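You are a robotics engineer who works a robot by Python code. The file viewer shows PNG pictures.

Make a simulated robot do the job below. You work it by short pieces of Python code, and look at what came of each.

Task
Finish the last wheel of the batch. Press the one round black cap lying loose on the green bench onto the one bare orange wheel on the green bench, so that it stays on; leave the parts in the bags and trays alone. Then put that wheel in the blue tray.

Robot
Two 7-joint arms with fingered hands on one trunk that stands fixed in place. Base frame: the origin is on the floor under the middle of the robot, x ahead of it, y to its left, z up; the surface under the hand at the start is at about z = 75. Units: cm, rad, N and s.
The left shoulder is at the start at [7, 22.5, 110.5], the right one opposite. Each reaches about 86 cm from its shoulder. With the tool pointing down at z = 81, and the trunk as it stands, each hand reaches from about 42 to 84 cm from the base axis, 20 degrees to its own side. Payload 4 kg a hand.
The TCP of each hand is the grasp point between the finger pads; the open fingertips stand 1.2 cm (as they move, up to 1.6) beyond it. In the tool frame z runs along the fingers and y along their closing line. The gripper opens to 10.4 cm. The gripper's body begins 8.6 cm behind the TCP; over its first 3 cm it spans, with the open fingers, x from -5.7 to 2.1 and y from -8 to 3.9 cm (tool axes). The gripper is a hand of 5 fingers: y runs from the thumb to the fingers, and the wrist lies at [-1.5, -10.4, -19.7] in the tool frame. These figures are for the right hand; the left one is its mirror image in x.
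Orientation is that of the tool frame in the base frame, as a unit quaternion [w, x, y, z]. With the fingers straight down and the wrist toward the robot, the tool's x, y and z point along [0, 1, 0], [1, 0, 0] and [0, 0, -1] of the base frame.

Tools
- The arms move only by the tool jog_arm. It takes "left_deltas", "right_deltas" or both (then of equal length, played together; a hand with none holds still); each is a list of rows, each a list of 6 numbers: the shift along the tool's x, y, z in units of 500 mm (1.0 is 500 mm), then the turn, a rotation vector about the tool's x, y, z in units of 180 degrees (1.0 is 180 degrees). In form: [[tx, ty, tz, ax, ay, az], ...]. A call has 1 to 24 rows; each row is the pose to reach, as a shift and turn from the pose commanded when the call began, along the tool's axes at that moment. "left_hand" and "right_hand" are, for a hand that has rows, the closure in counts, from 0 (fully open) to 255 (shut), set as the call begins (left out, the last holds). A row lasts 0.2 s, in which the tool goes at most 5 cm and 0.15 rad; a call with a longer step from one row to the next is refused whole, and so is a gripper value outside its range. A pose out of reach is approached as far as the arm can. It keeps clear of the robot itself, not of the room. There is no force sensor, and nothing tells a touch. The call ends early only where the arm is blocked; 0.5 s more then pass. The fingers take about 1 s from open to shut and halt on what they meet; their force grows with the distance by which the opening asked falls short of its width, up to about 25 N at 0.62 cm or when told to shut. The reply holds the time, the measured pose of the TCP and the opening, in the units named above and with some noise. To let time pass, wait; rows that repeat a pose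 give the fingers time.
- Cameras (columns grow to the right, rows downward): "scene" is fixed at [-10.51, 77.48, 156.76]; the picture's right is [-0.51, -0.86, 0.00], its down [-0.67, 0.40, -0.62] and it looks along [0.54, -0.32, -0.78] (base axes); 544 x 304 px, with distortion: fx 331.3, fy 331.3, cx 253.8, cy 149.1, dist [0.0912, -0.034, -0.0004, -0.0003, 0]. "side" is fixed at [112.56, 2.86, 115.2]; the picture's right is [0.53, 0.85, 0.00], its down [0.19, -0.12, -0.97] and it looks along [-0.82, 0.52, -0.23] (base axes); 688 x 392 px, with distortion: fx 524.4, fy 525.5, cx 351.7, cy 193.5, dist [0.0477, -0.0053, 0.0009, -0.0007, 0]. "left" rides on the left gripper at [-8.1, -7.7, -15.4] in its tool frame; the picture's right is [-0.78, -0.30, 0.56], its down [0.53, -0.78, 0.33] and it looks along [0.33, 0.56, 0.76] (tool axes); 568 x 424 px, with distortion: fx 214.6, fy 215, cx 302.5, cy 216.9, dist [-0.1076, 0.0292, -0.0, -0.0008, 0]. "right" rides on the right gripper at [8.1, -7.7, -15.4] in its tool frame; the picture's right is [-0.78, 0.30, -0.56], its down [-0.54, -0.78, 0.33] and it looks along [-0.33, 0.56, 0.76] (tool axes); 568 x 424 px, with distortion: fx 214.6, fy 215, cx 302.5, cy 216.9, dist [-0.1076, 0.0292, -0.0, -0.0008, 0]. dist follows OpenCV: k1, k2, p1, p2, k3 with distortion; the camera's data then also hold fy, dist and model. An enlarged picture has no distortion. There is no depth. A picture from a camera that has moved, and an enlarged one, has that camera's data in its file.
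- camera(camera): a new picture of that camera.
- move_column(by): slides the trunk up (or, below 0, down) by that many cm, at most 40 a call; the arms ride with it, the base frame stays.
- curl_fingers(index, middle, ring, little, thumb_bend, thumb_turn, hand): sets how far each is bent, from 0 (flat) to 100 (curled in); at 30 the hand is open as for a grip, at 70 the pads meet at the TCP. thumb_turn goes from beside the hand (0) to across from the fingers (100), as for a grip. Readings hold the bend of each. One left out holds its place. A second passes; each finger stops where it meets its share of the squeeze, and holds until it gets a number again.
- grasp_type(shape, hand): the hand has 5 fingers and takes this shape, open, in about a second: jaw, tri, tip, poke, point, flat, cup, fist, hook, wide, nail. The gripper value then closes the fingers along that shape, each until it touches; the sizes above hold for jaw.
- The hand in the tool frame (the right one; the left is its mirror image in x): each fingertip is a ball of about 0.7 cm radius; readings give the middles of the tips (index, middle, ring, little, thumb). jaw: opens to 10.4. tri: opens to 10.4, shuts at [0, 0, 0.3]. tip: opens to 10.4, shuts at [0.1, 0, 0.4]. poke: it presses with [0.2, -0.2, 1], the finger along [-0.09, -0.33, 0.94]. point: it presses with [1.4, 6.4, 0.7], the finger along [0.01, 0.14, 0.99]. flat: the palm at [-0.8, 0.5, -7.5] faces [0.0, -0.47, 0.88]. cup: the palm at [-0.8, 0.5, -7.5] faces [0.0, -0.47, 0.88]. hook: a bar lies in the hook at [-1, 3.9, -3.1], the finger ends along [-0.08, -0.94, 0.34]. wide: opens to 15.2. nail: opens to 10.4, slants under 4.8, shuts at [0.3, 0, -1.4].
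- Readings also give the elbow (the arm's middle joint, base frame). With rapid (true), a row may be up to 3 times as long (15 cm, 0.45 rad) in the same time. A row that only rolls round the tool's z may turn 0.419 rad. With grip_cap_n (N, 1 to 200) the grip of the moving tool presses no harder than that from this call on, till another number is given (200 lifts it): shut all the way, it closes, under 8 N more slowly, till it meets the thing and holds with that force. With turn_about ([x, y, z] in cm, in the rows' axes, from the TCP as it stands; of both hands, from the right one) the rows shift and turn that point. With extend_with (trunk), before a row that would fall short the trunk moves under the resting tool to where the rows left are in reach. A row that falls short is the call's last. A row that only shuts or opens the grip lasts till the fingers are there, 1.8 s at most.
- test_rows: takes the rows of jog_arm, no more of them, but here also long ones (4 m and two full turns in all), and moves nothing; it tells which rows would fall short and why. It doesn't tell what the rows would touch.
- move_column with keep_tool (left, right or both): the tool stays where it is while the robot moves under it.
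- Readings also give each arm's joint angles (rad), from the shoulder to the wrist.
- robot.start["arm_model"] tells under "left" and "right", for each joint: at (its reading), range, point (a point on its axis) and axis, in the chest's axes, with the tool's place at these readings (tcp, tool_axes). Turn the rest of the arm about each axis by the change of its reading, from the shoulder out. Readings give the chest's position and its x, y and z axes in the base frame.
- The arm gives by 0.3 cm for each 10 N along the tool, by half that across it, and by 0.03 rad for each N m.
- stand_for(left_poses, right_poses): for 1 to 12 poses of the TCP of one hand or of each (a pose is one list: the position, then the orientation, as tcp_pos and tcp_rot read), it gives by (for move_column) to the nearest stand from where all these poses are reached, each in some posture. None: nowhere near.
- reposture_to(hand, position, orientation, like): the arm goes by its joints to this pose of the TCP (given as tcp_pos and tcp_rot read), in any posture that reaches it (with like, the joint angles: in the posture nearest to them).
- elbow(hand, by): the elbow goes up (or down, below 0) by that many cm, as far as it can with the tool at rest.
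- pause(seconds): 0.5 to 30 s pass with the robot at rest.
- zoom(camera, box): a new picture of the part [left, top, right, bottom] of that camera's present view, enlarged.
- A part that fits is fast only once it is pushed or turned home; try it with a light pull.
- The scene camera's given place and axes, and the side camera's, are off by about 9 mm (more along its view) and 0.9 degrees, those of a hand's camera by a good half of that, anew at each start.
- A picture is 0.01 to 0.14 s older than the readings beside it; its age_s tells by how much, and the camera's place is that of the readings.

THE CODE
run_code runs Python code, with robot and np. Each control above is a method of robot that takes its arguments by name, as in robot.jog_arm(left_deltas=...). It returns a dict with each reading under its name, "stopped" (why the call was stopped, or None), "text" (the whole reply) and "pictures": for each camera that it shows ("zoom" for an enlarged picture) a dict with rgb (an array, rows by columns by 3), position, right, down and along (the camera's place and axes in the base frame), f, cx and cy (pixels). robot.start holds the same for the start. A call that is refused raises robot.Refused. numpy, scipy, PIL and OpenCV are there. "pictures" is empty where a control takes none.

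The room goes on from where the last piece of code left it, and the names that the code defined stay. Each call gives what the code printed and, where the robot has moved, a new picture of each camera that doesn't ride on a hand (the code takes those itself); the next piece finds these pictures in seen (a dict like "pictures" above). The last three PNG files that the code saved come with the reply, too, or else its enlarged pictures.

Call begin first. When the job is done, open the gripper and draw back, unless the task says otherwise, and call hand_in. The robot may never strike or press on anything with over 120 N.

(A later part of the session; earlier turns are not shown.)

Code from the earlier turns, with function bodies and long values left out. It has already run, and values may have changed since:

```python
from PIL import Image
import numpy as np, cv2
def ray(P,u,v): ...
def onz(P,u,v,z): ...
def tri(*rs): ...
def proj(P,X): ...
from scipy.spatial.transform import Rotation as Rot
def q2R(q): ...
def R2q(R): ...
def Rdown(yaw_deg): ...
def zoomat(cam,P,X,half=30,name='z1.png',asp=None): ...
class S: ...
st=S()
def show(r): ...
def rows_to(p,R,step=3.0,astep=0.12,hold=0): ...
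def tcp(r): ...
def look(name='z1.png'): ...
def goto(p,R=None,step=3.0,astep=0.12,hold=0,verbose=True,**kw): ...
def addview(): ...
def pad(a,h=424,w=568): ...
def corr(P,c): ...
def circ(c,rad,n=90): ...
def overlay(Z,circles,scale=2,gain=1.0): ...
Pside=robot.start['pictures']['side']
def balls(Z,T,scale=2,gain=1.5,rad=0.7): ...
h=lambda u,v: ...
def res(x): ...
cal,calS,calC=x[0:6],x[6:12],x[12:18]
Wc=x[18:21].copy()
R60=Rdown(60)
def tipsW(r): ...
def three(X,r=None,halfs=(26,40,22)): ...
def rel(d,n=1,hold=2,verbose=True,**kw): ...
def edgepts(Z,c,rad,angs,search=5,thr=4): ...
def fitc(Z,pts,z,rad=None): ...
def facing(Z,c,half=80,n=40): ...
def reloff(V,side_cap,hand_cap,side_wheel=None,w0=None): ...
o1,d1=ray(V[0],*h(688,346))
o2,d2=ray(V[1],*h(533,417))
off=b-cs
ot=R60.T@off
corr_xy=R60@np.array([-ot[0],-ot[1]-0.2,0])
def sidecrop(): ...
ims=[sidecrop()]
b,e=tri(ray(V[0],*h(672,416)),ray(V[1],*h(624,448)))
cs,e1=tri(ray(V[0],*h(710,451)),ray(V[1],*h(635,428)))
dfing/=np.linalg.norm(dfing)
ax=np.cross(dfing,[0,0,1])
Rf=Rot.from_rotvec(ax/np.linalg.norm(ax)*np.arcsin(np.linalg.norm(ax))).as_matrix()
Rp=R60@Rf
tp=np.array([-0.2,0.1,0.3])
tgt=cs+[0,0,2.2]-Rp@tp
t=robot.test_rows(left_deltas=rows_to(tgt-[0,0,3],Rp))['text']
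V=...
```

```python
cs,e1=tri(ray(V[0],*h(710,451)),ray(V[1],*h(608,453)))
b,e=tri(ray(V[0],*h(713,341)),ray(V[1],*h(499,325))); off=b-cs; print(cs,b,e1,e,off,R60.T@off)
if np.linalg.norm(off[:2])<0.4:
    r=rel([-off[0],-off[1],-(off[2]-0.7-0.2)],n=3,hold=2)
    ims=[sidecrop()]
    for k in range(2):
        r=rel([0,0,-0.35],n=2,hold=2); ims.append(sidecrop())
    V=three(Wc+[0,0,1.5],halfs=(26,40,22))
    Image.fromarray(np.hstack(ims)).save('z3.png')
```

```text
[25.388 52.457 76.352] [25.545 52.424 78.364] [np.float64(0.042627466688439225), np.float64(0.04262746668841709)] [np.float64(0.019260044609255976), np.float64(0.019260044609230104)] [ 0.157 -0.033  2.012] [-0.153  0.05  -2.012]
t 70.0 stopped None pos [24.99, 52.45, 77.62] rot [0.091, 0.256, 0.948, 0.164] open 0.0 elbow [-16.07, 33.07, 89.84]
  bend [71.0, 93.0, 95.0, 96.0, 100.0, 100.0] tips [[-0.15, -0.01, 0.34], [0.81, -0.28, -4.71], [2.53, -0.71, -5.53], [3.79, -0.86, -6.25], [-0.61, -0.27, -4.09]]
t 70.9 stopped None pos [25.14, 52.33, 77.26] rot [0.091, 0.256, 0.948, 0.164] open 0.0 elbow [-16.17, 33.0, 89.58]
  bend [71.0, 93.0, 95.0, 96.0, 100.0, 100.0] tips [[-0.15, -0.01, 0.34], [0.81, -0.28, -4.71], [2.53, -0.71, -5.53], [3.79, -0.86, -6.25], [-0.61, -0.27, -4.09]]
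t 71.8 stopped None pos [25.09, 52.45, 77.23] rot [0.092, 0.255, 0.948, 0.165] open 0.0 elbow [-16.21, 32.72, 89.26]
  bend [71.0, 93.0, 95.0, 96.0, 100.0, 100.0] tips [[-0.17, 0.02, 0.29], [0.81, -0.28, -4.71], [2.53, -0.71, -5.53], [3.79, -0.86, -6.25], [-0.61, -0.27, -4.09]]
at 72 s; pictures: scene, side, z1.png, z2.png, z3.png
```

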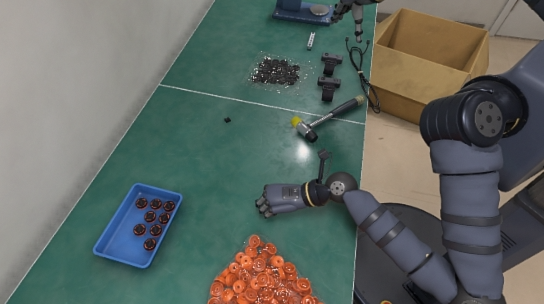

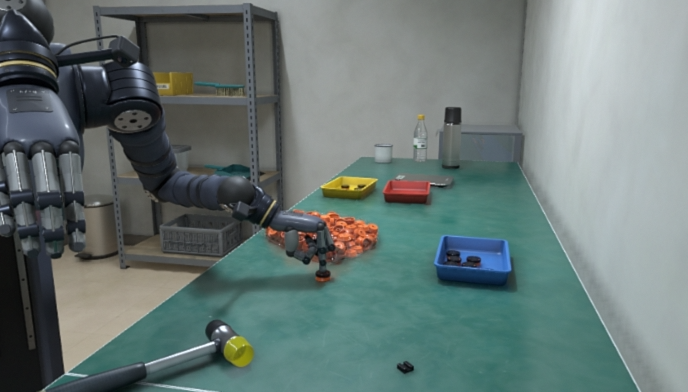

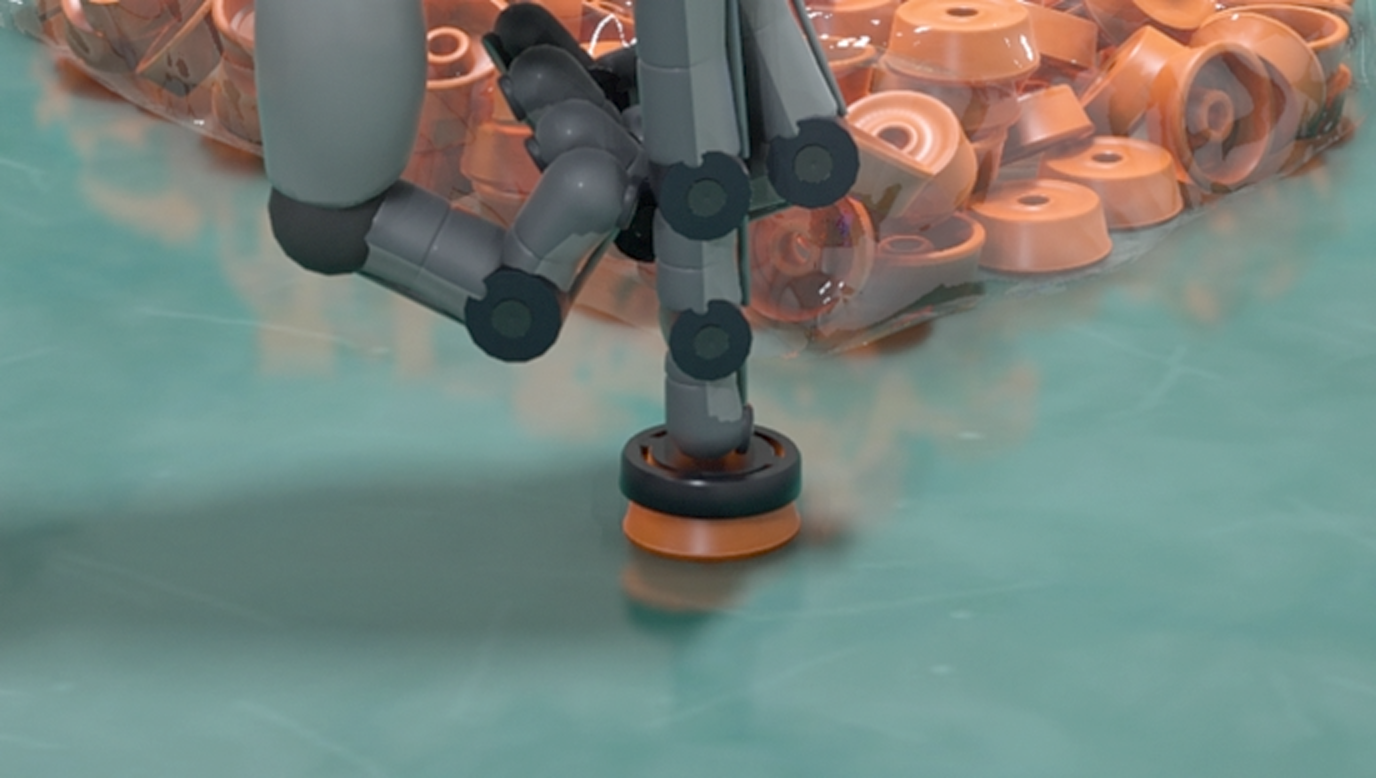

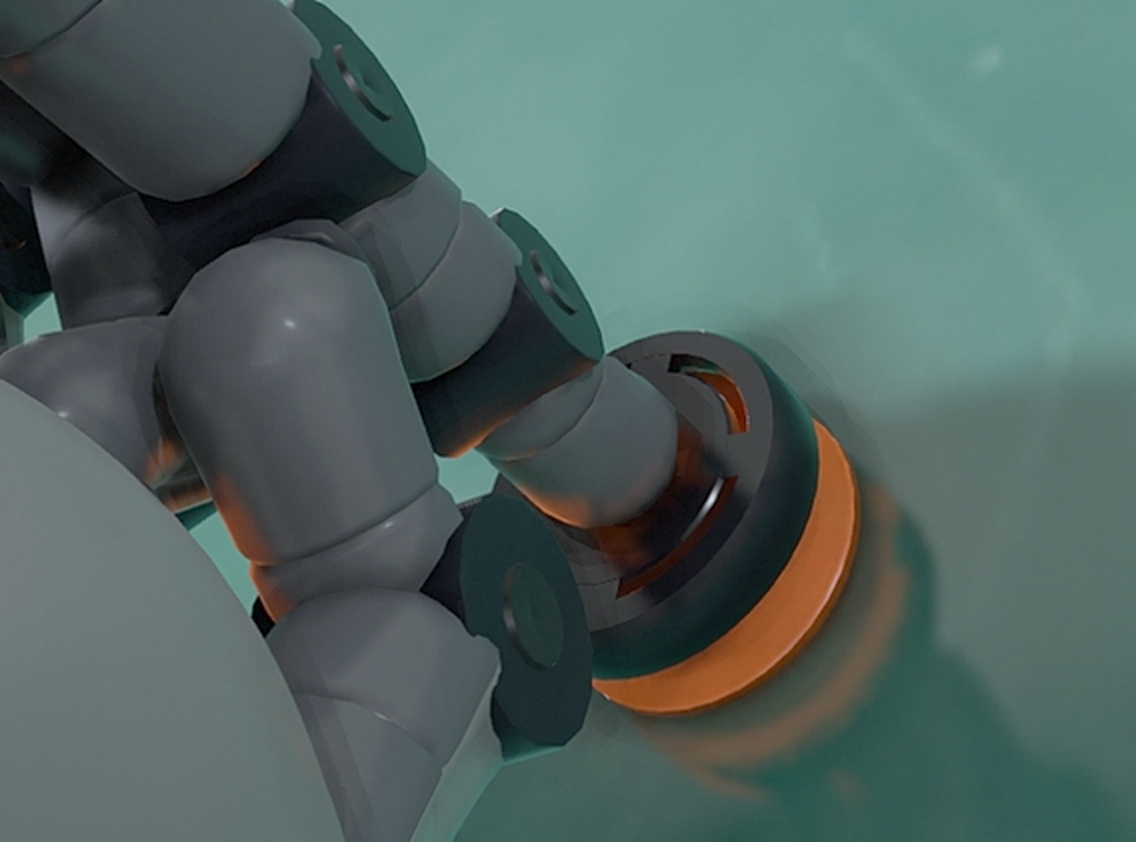

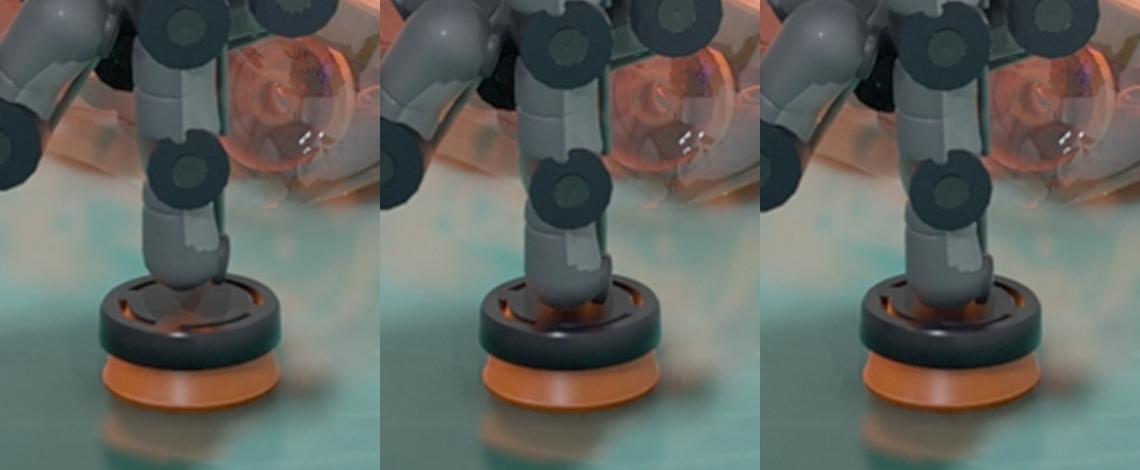

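```python
def band(im):
    a=im.astype(float); m=(a[...,0]-a[...,2]>45)&(a[...,0]-a[...,1]>30)
    m[:345]=False; m[425:]=False
    cols=np.where(m.sum(0)>8)[0]; cols=cols[cols<300]; c=int((cols.min()+cols.max())/2)
    ys=np.where(m[:,c-3:c+4].all(1))[0]
    return c,ys.min(),ys.max()
b0=band(ims[-1]); print(b0); ims=[]; depth=0.4
for k in range(3):
    r=rel([0,0,-0.3],n=2,hold=2); depth+=0.3; ims.append(sidecrop()); b=band(ims[-1]); print(depth,b)
    if r['stopped'] or (b[2]-b[1])<(b0[2]-b0[1])-8 or abs(b[0]-b0[0])>12: break
V=three(Wc+[0,0,1.5],halfs=(26,40,22))
Image.fromarray(np.hstack(ims)).save('z3.png')
```

```text
(191, np.int64(373), np.int64(411))
t 72.7 stopped None pos [25.09, 52.43, 77.18] rot [0.093, 0.256, 0.947, 0.168] open 0.0 elbow [-16.42, 32.54, 89.31]
  bend [71.0, 93.0, 95.0, 96.0, 100.0, 100.0] tips [[-0.21, 0.01, 0.25], [0.81, -0.28, -4.71], [2.53, -0.71, -5.53], [3.79, -0.86, -6.25], [-0.61, -0.27, -4.09]]
0.7 (191, np.int64(374), np.int64(411))
t 73.7 stopped None pos [25.12, 52.3, 77.23] rot [0.095, 0.257, 0.947, 0.17] open 0.0 elbow [-16.64, 32.53, 89.25]
  bend [71.0, 93.0, 95.0, 96.0, 100.0, 100.0] tips [[-0.21, 0.01, 0.25], [0.81, -0.28, -4.71], [2.53, -0.71, -5.53], [3.79, -0.86, -6.25], [-0.61, -0.27, -4.09]]
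1.0 (191, np.int64(374), np.int64(411))
t 74.8 stopped None pos [25.11, 52.35, 77.14] rot [0.096, 0.257, 0.946, 0.172] open 0.0 elbow [-16.51, 32.43, 89.11]
  bend [70.0, 93.0, 95.0, 96.0, 100.0, 100.0] tips [[-0.3, 0.05, 0.26], [0.81, -0.28, -4.71], [2.53, -0.71, -5.53], [3.79, -0.86, -6.25], [-0.61, -0.27, -4.09]]
1.3 (192, np.int64(375), np.int64(412))
at 75 s; pictures: scene, side, z1.png, z2.png, z3.png
```

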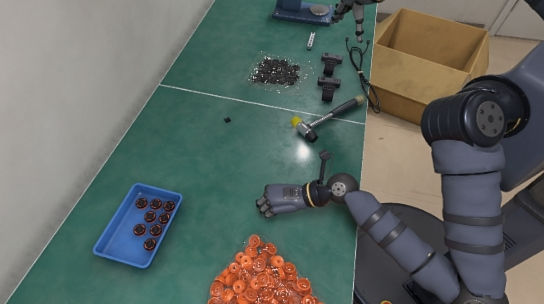

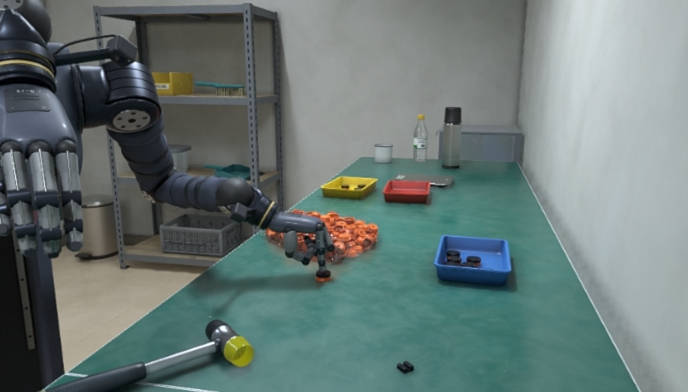

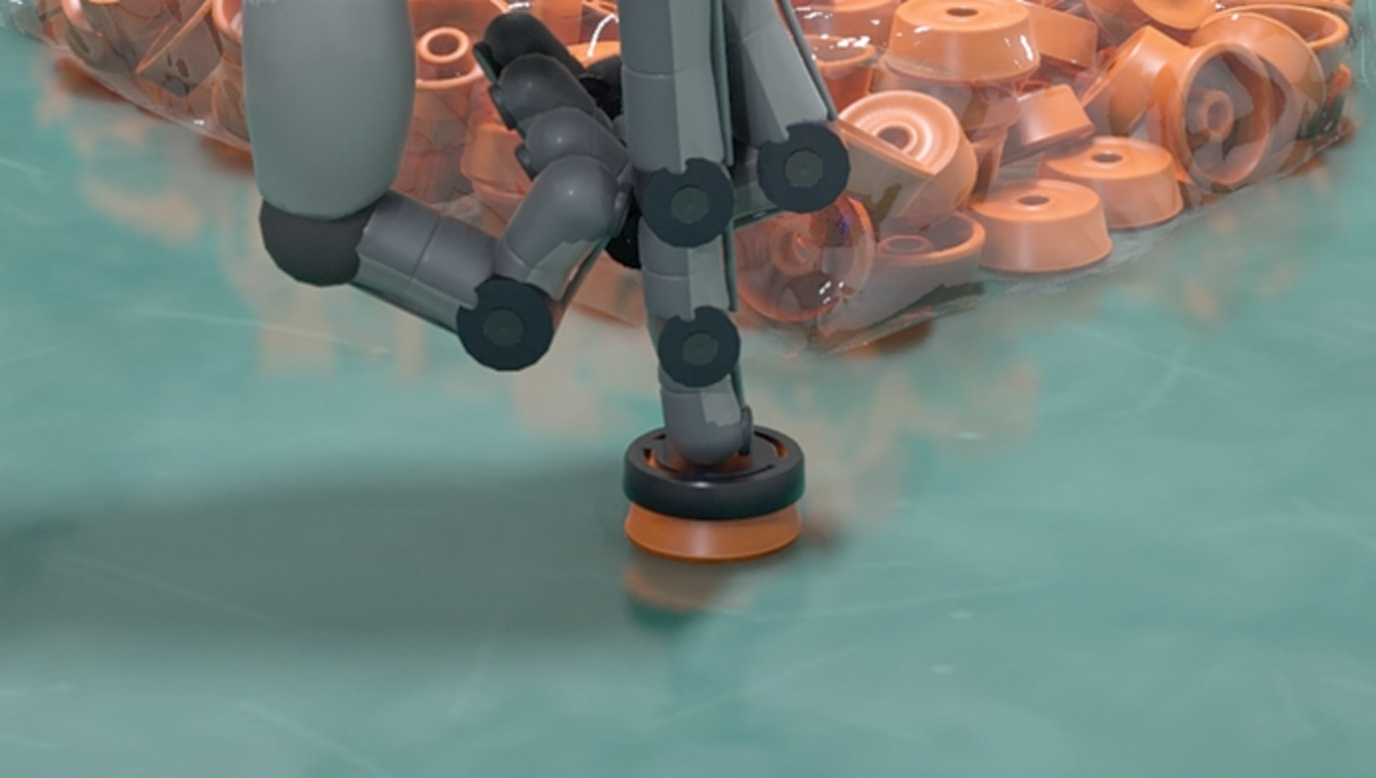

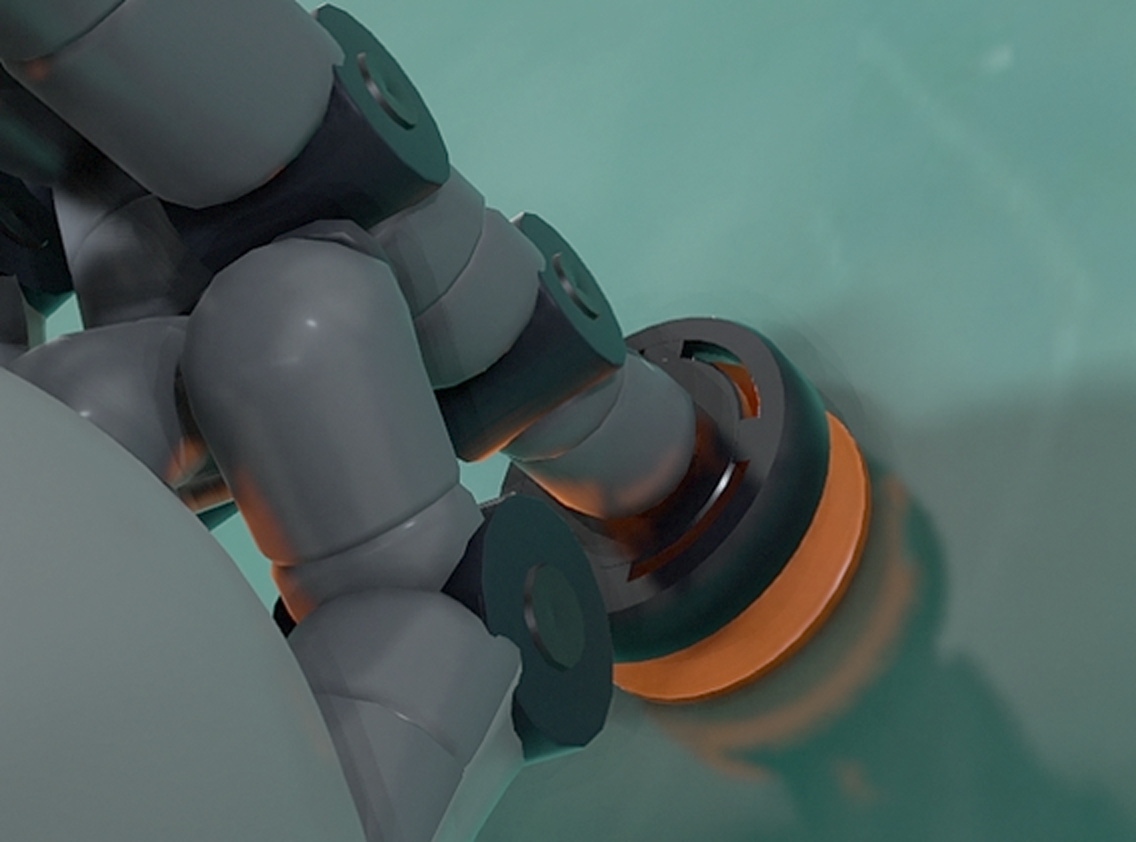

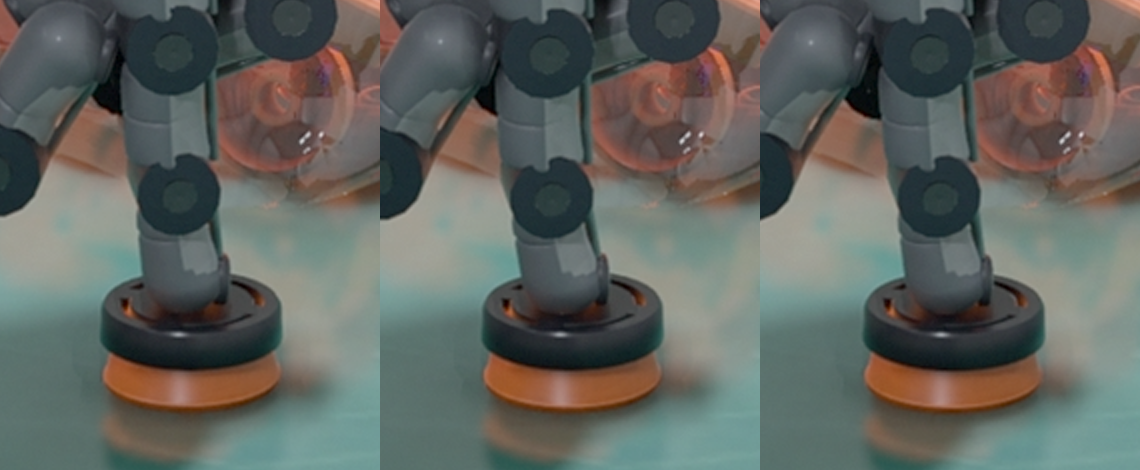

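```python
ims=[]; ey=R60[:,1]
for k in range(2):
    r=rel(np.array([0,0,-0.3])+0.05*ey,n=2,hold=2); depth+=0.3; ims.append(sidecrop()); b=band(ims[-1]); print(depth,b)
    if r['stopped'] or (b[2]-b[1])<(b0[2]-b0[1])-7 or abs(b[0]-b0[0])>14: break
V=three(Wc+[0,0,1.5],halfs=(26,40,22))
Image.fromarray(np.hstack(ims)).save('z3.png')
print(r['text'])
```

```text
t 75.7 stopped None pos [25.14, 52.33, 77.12] rot [0.096, 0.257, 0.946, 0.173] open 0.0 elbow [-16.41, 32.08, 89.0]
  bend [70.0, 93.0, 95.0, 96.0, 100.0, 100.0] tips [[-0.18, 0.19, 0.25], [0.81, -0.28, -4.71], [2.53, -0.71, -5.53], [3.79, -0.86, -6.25], [-0.61, -0.27, -4.09]]
1.6 (195, np.int64(375), np.int64(412))
t 77.0 stopped None pos [25.15, 52.34, 77.17] rot [0.098, 0.258, 0.945, 0.176] open 0.0 elbow [-16.15, 32.13, 89.1]
  bend [70.0, 93.0, 95.0, 96.0, 100.0, 100.0] tips [[-0.2, 0.08, 0.31], [0.81, -0.28, -4.71], [2.53, -0.71, -5.53], [3.79, -0.86, -6.25], [-0.61, -0.27, -4.09]]
1.9000000000000001 (197, np.int64(376), np.int64(414))
time: 77.0
left_tcp_pos: [25.15, 52.34, 77.17]
left_tcp_rot: [0.098, 0.258, 0.945, 0.176]
left_opening: 0.0
left_shape: poke
left_bend: [70.0, 93.0, 95.0, 96.0, 100.0, 100.0]
left_fingertips: [[-0.2, 0.08, 0.31], [0.81, -0.28, -4.71], [2.53, -0.71, -5.53], [3.79, -0.86, -6.25], [-0.61, -0.27, -4.09]]
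left_joint angles: [-0.876, 0.262, 0.639, 2.409, -0.171, -0.981, 1.094]
left_elbow: [-16.15, 32.13, 89.1]
right_tcp_pos: [53.85, 7.01, 99.93]
right_tcp_rot: [0.0, 0.707, 0.707, 0.001]
right_opening: 10.36
right_shape: jaw
right_bend: [30.0, 30.0, 30.0, 30.0, 30.0, 97.0]
right_fingertips: [[0.62, 5.82, 0.36], [-1.13, 5.89, 0.41], [-2.83, 5.87, 0.02], [-4.38, 5.68, -1.83], [-0.03, -5.88, 0.18]]
right_joint angles: [1.876, 0.127, -1.641, 1.611, -1.915, 1.475, -1.63]
right_elbow: [38.46, -24.86, 120.46]
left joints allow a turn about the tool's z of: [0.524, -6.283]
trunk travel left (down, up): [-60.0, 34.0]
chest position: [-0.2, -0.41, 110.52]
chest axes: [[1.0, 0.0001, 0.0021], [-0.0001, 1.0, 0.0034], [-0.0021, -0.0034, 1.0]]
at 77 s; pictures: scene, side, z1.png, z2.png, z3.png
```

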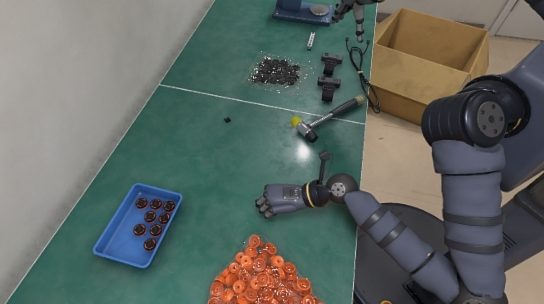

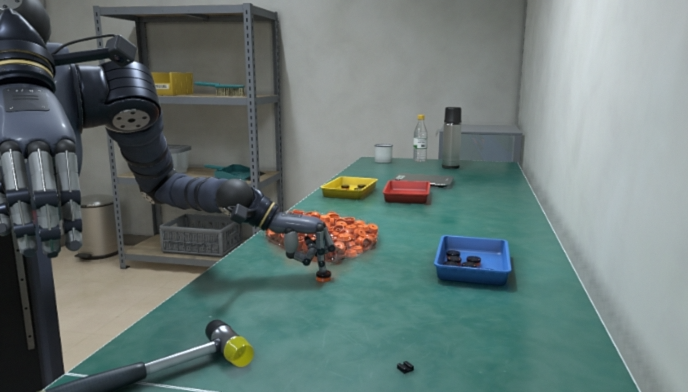

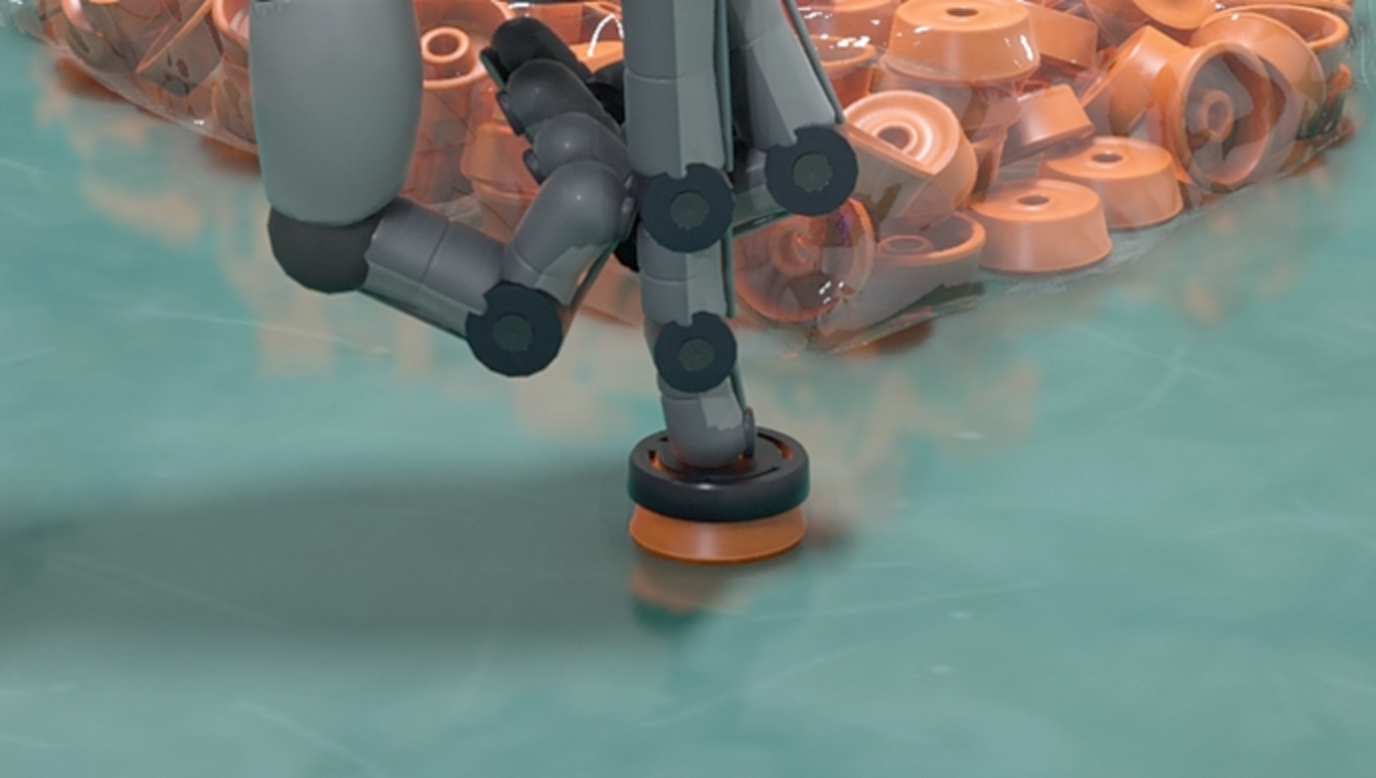

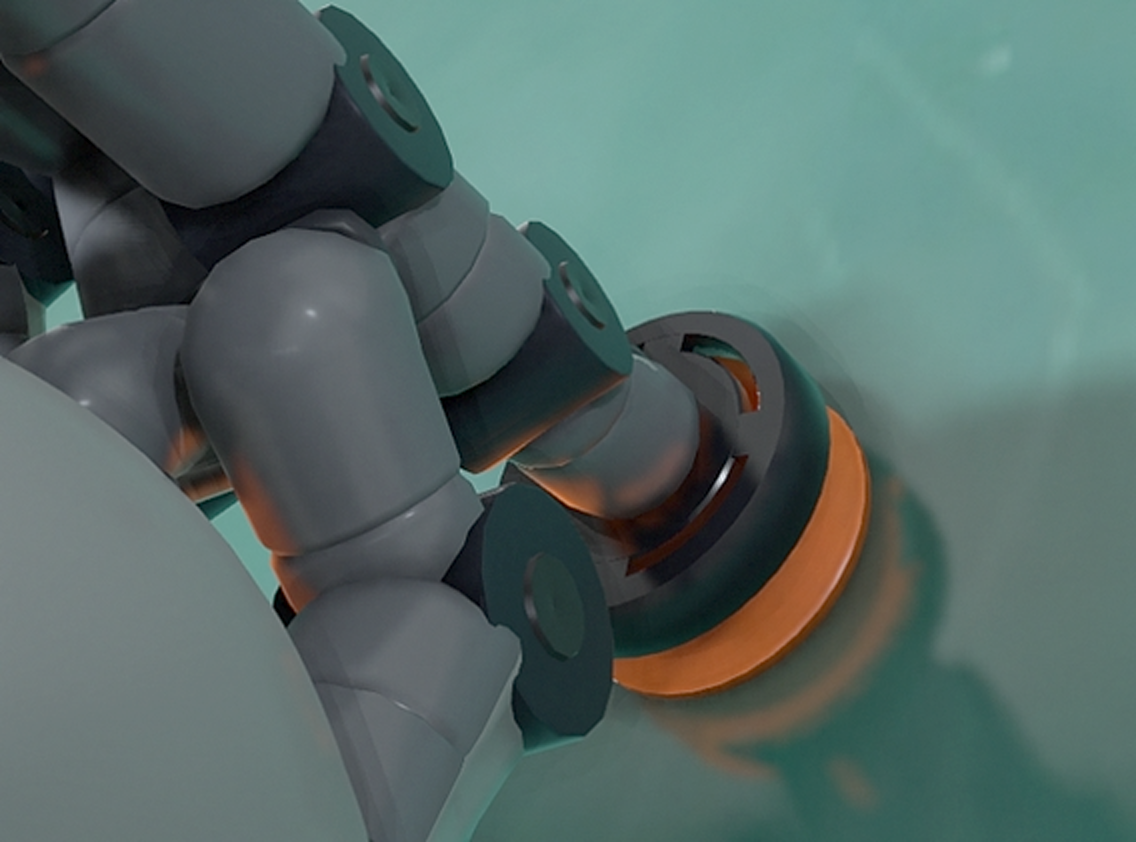

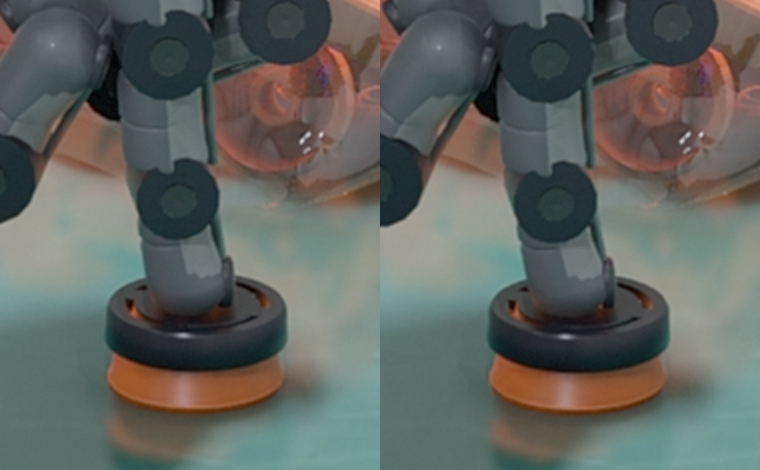

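```python
axn=ax/np.linalg.norm(ax)
def relrot(d,rv,n=2,hold=2,**kw):
    dd=st.R.T@np.array(d,float)/50; rv=np.array(rv,float)
    rows=[list(map(float,np.r_[dd*i/n,rv*i/n/np.pi])) for i in range(1,n+1)]; rows+=[rows[-1]]*hold
    r=robot.jog_arm(left_deltas=rows,**kw); st.last=r; st.p=np.array(r['left_tcp_pos'],float)
    st.R=st.R@Rot.from_rotvec(rv).as_matrix()
    if r['stopped']: print('!!',r['text'])
    show(r); return r
ims=[]; bprev=b
for k in range(3):
    r=relrot([0,0,-0.3],-axn*np.radians(1.3)); depth+=0.3; ims.append(sidecrop()); b=band(ims[-1]); print(depth,b)
    if r['stopped'] or (b[2]-b[1])<(b0[2]-b0[1])-7 or abs(b[0]-bprev[0])>10: break
V=three(Wc+[0,0,1.5],halfs=(26,40,22))
Image.fromarray(np.hstack(ims)).save('z3.png')
print(r['chest position'],r['chest axes'])
```

```text
t 77.9 stopped None pos [25.16, 52.33, 77.15] rot [0.093, 0.256, 0.947, 0.172] open 0.0 elbow [-16.15, 32.41, 89.14]
  bend [70.0, 93.0, 95.0, 96.0, 100.0, 100.0] tips [[-0.22, 0.18, 0.33], [0.81, -0.28, -4.71], [2.53, -0.71, -5.53], [3.79, -0.86, -6.25], [-0.61, -0.27, -4.09]]
2.2 (200, np.int64(377), np.int64(414))
t 78.8 stopped None pos [25.16, 52.14, 77.16] rot [0.088, 0.257, 0.949, 0.161] open 0.0 elbow [-16.11, 33.36, 89.55]
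  bend [68.0, 93.0, 95.0, 96.0, 100.0, 100.0] tips [[-0.14, 0.34, 0.49], [0.81, -0.28, -4.71], [2.53, -0.71, -5.53], [3.79, -0.86, -6.25], [-0.61, -0.27, -4.09]]
2.5 (203, np.int64(377), np.int64(415))
t 79.7 stopped None pos [25.19, 52.14, 77.16] rot [0.089, 0.258, 0.949, 0.156] open 0.0 elbow [-15.92, 33.96, 89.59]
  bend [68.0, 93.0, 95.0, 96.0, 100.0, 100.0] tips [[-0.18, 0.42, 0.44], [0.81, -0.28, -4.71], [2.53, -0.71, -5.53], [3.79, -0.86, -6.25], [-0.61, -0.27, -4.09]]
2.8 (207, np.int64(379), np.int64(416))
[-0.23, -0.6, 110.63] [[1.0, -0.0001, 0.0027], [0.0, 1.0, 0.0052], [-0.0027, -0.0052, 1.0]]
at 80 s; pictures: scene, side, z1.png, z2.png, z3.png
```

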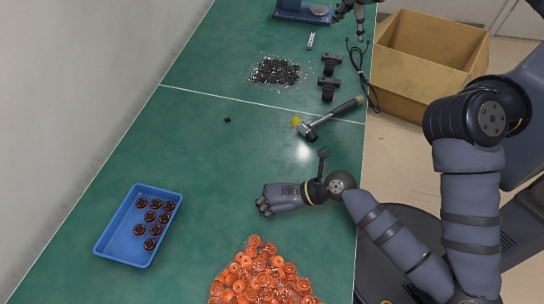

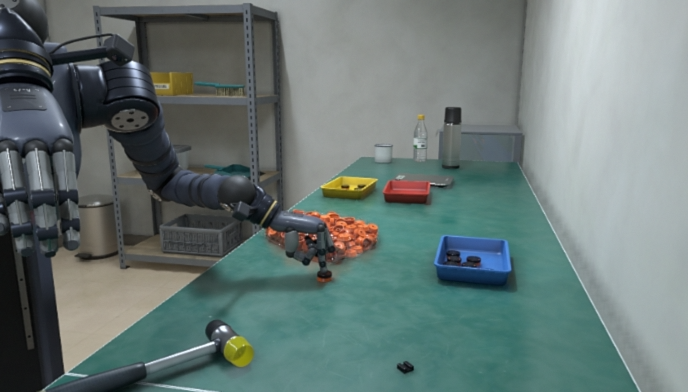

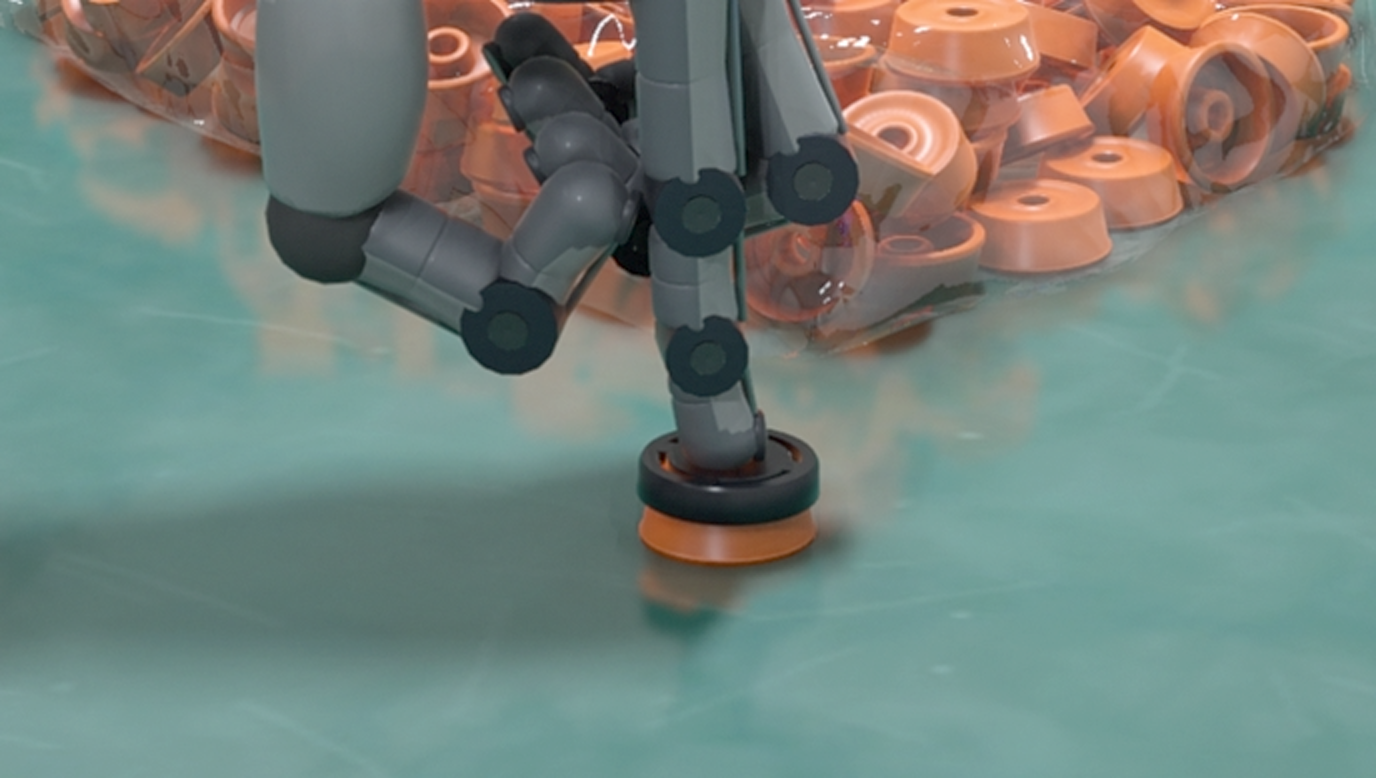

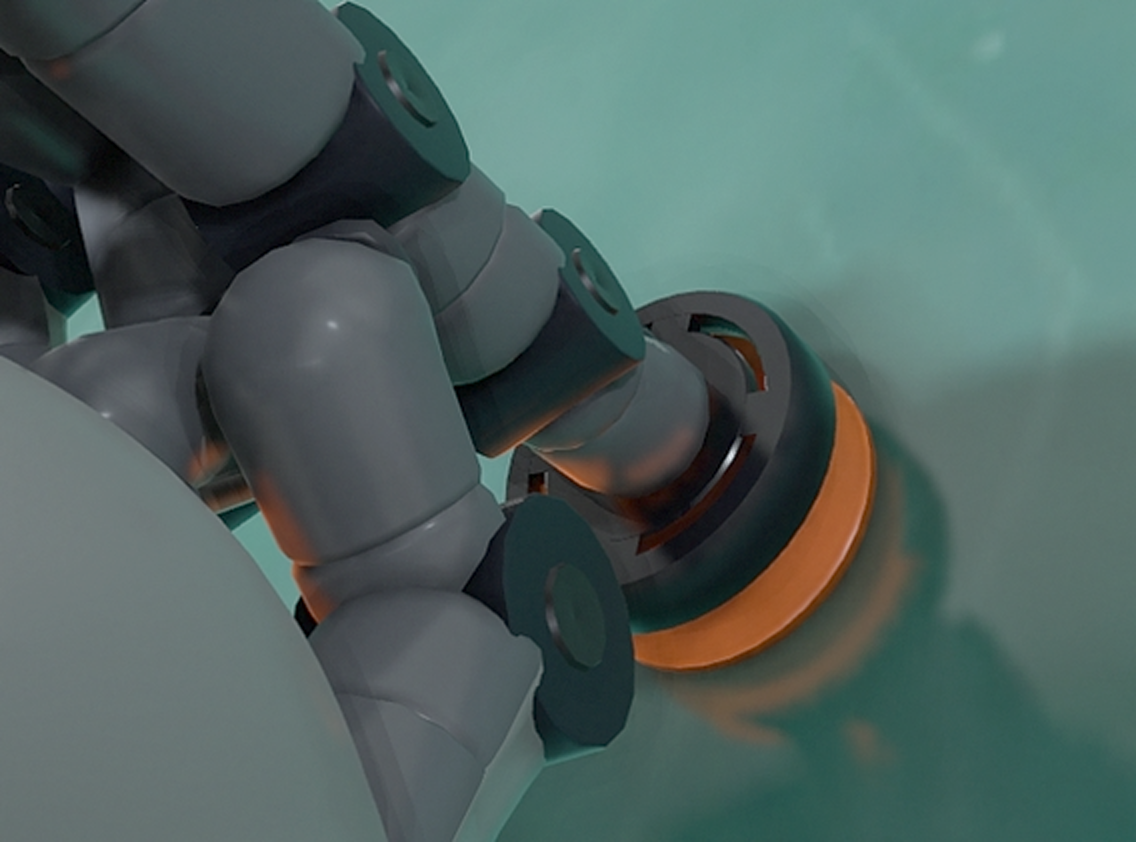

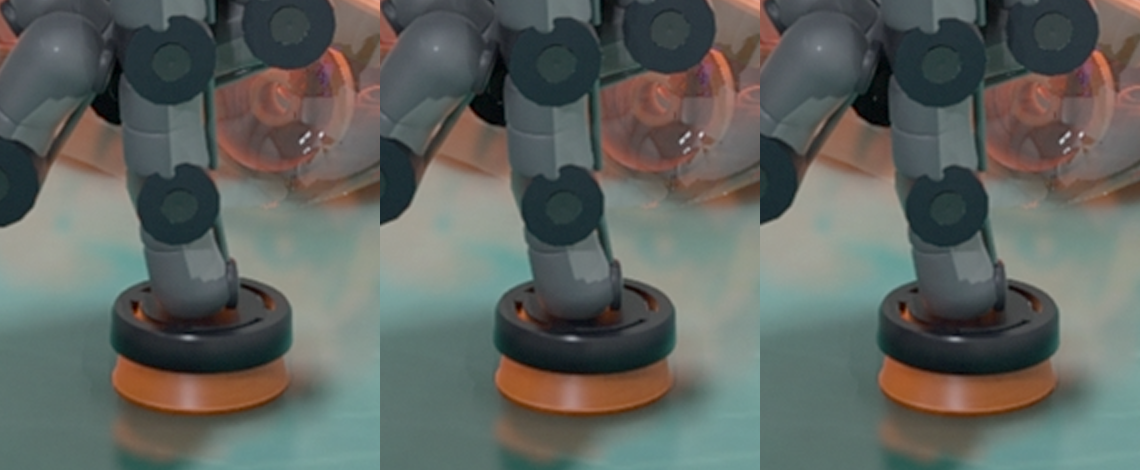

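```python
r=rel([0,0,3.2],n=10,hold=1)
r=rel([0,0,2.5],n=2,hold=1)
V=three(Wc+[0,0.5,0.5],halfs=(26,40,22))
```

```text
t 82.1 stopped None pos [24.99, 52.55, 77.8] rot [0.077, 0.257, 0.954, 0.136] open 0.0 elbow [-15.91, 35.28, 90.02]
  bend [71.0, 93.0, 95.0, 96.0, 100.0, 100.0] tips [[-0.24, 0.04, 0.27], [0.81, -0.28, -4.71], [2.53, -0.71, -5.53], [3.79, -0.86, -6.25], [-0.61, -0.27, -4.09]]
t 83.0 stopped None pos [25.06, 52.5, 80.22] rot [0.077, 0.257, 0.954, 0.136] open 0.0 elbow [-15.7, 36.1, 90.72]
  bend [71.0, 93.0, 95.0, 96.0, 100.0, 100.0] tips [[-0.24, 0.04, 0.27], [0.81, -0.28, -4.71], [2.53, -0.71, -5.53], [3.79, -0.86, -6.25], [-0.61, -0.27, -4.09]]
at 83 s; pictures: scene, side, z1.png, z2.png, z3.png
```

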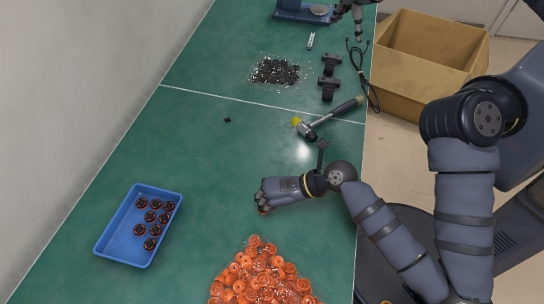

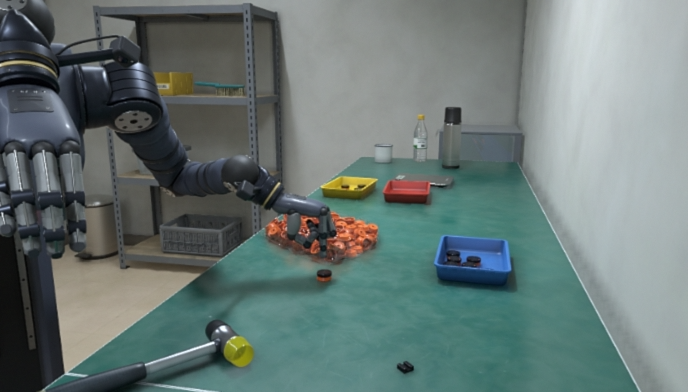

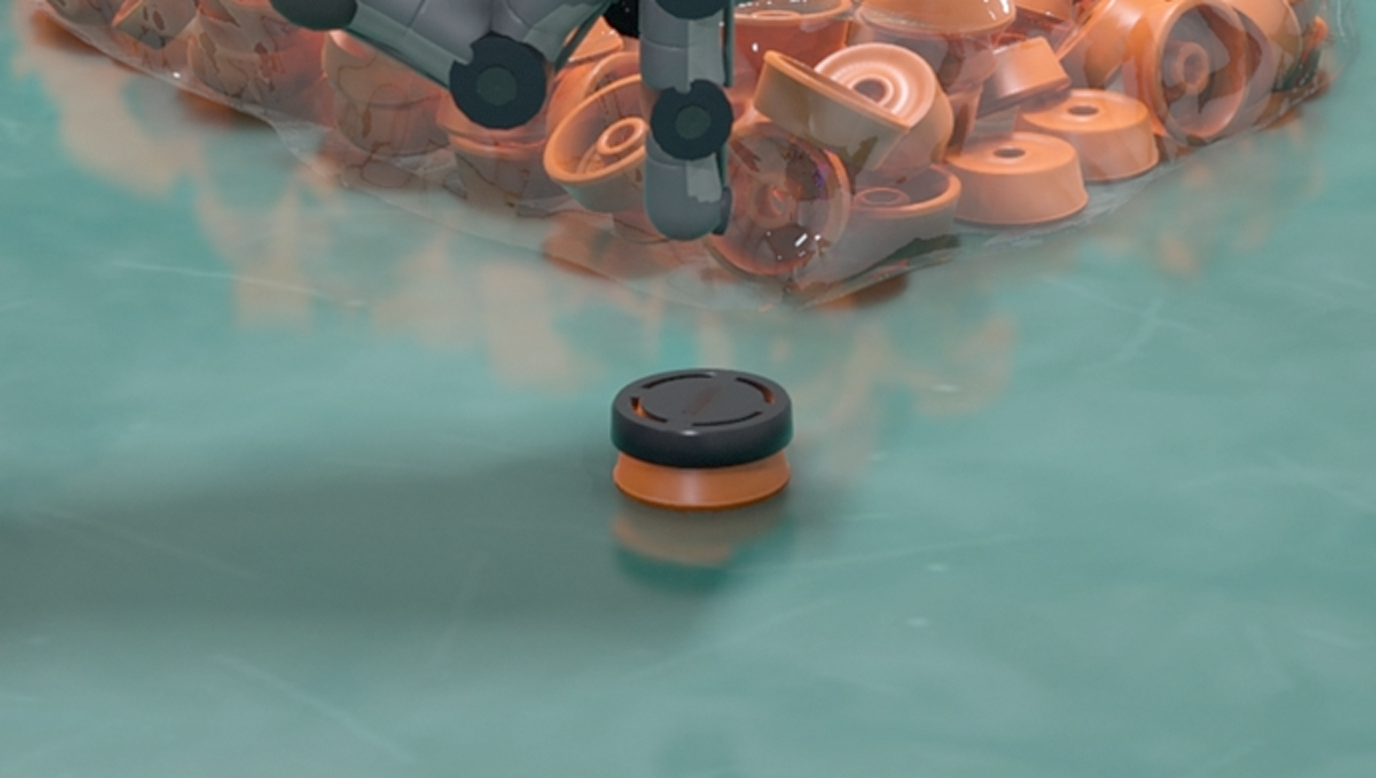

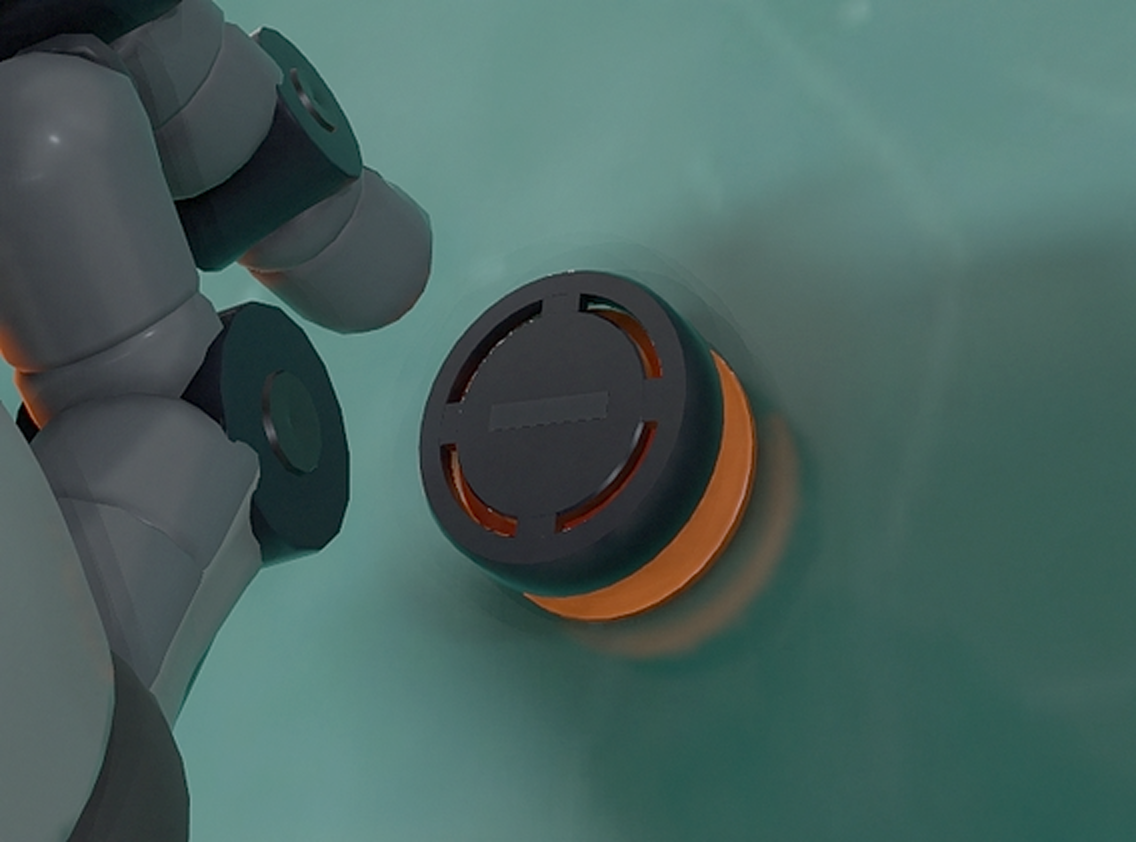

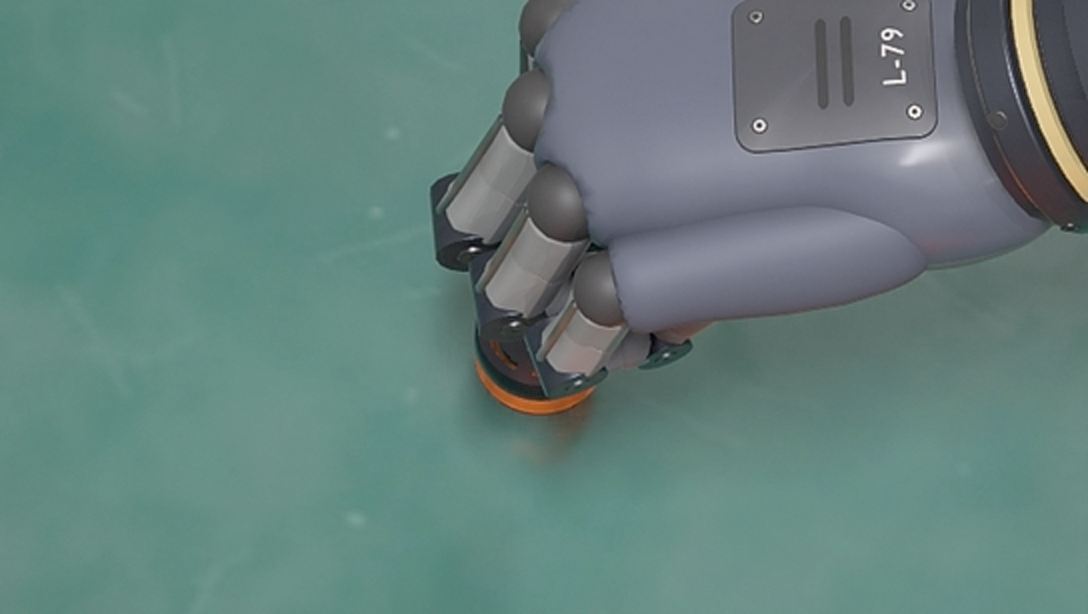

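```python
cs,e1=tri(ray(V[0],*h(702,398.5)),ray(V[1],*h(549,412))); print(cs,e1)
r=goto([cs[0],cs[1],82],R60,step=1,astep=0.08,hold=1)
r=robot.grasp_type(shape='tri',hand='left')
r=rel([0,0,0],hold=3,left_hand=148)
r=goto([cs[0],cs[1],77.6],R60,step=1.5,hold=2)
V=three(cs,halfs=(26,40,22))
```

```text
[25.284 52.822 76.321] [np.float64(0.029869120032503037), np.float64(0.029869120032488202)]
t 84.4 stopped None pos [25.35, 52.75, 81.96] rot [0.0, 0.26, 0.966, 0.0] open 0.0 elbow [-10.47, 42.67, 91.59]
  bend [71.0, 93.0, 95.0, 96.0, 100.0, 100.0] tips [[-0.24, 0.04, 0.27], [0.81, -0.28, -4.71], [2.53, -0.71, -5.53], [3.79, -0.86, -6.25], [-0.61, -0.27, -4.09]]
t 87.2 stopped None pos [25.37, 52.77, 81.92] rot [0.0, 0.26, 0.966, 0.0] open 4.3 elbow [-10.47, 42.67, 91.59]
  bend [53.0, 53.0, 95.0, 96.0, 54.0, 100.0] tips [[-0.85, 2.93, 0.36], [0.86, 2.88, 0.44], [2.53, -0.71, -5.53], [3.62, -0.73, -6.14], [-0.03, -3.03, 0.3]]
t 88.3 stopped None pos [25.26, 52.68, 77.62] rot [0.0, 0.26, 0.966, 0.0] open 4.28 elbow [-11.18, 41.35, 90.7]
  bend [53.0, 53.0, 95.0, 96.0, 54.0, 100.0] tips [[-0.85, 2.93, 0.36], [0.86, 2.88, 0.44], [2.53, -0.71, -5.53], [3.62, -0.73, -6.14], [-0.03, -3.03, 0.3]]
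at 88 s; pictures: scene, side, z1.png, z2.png, z3.png
```

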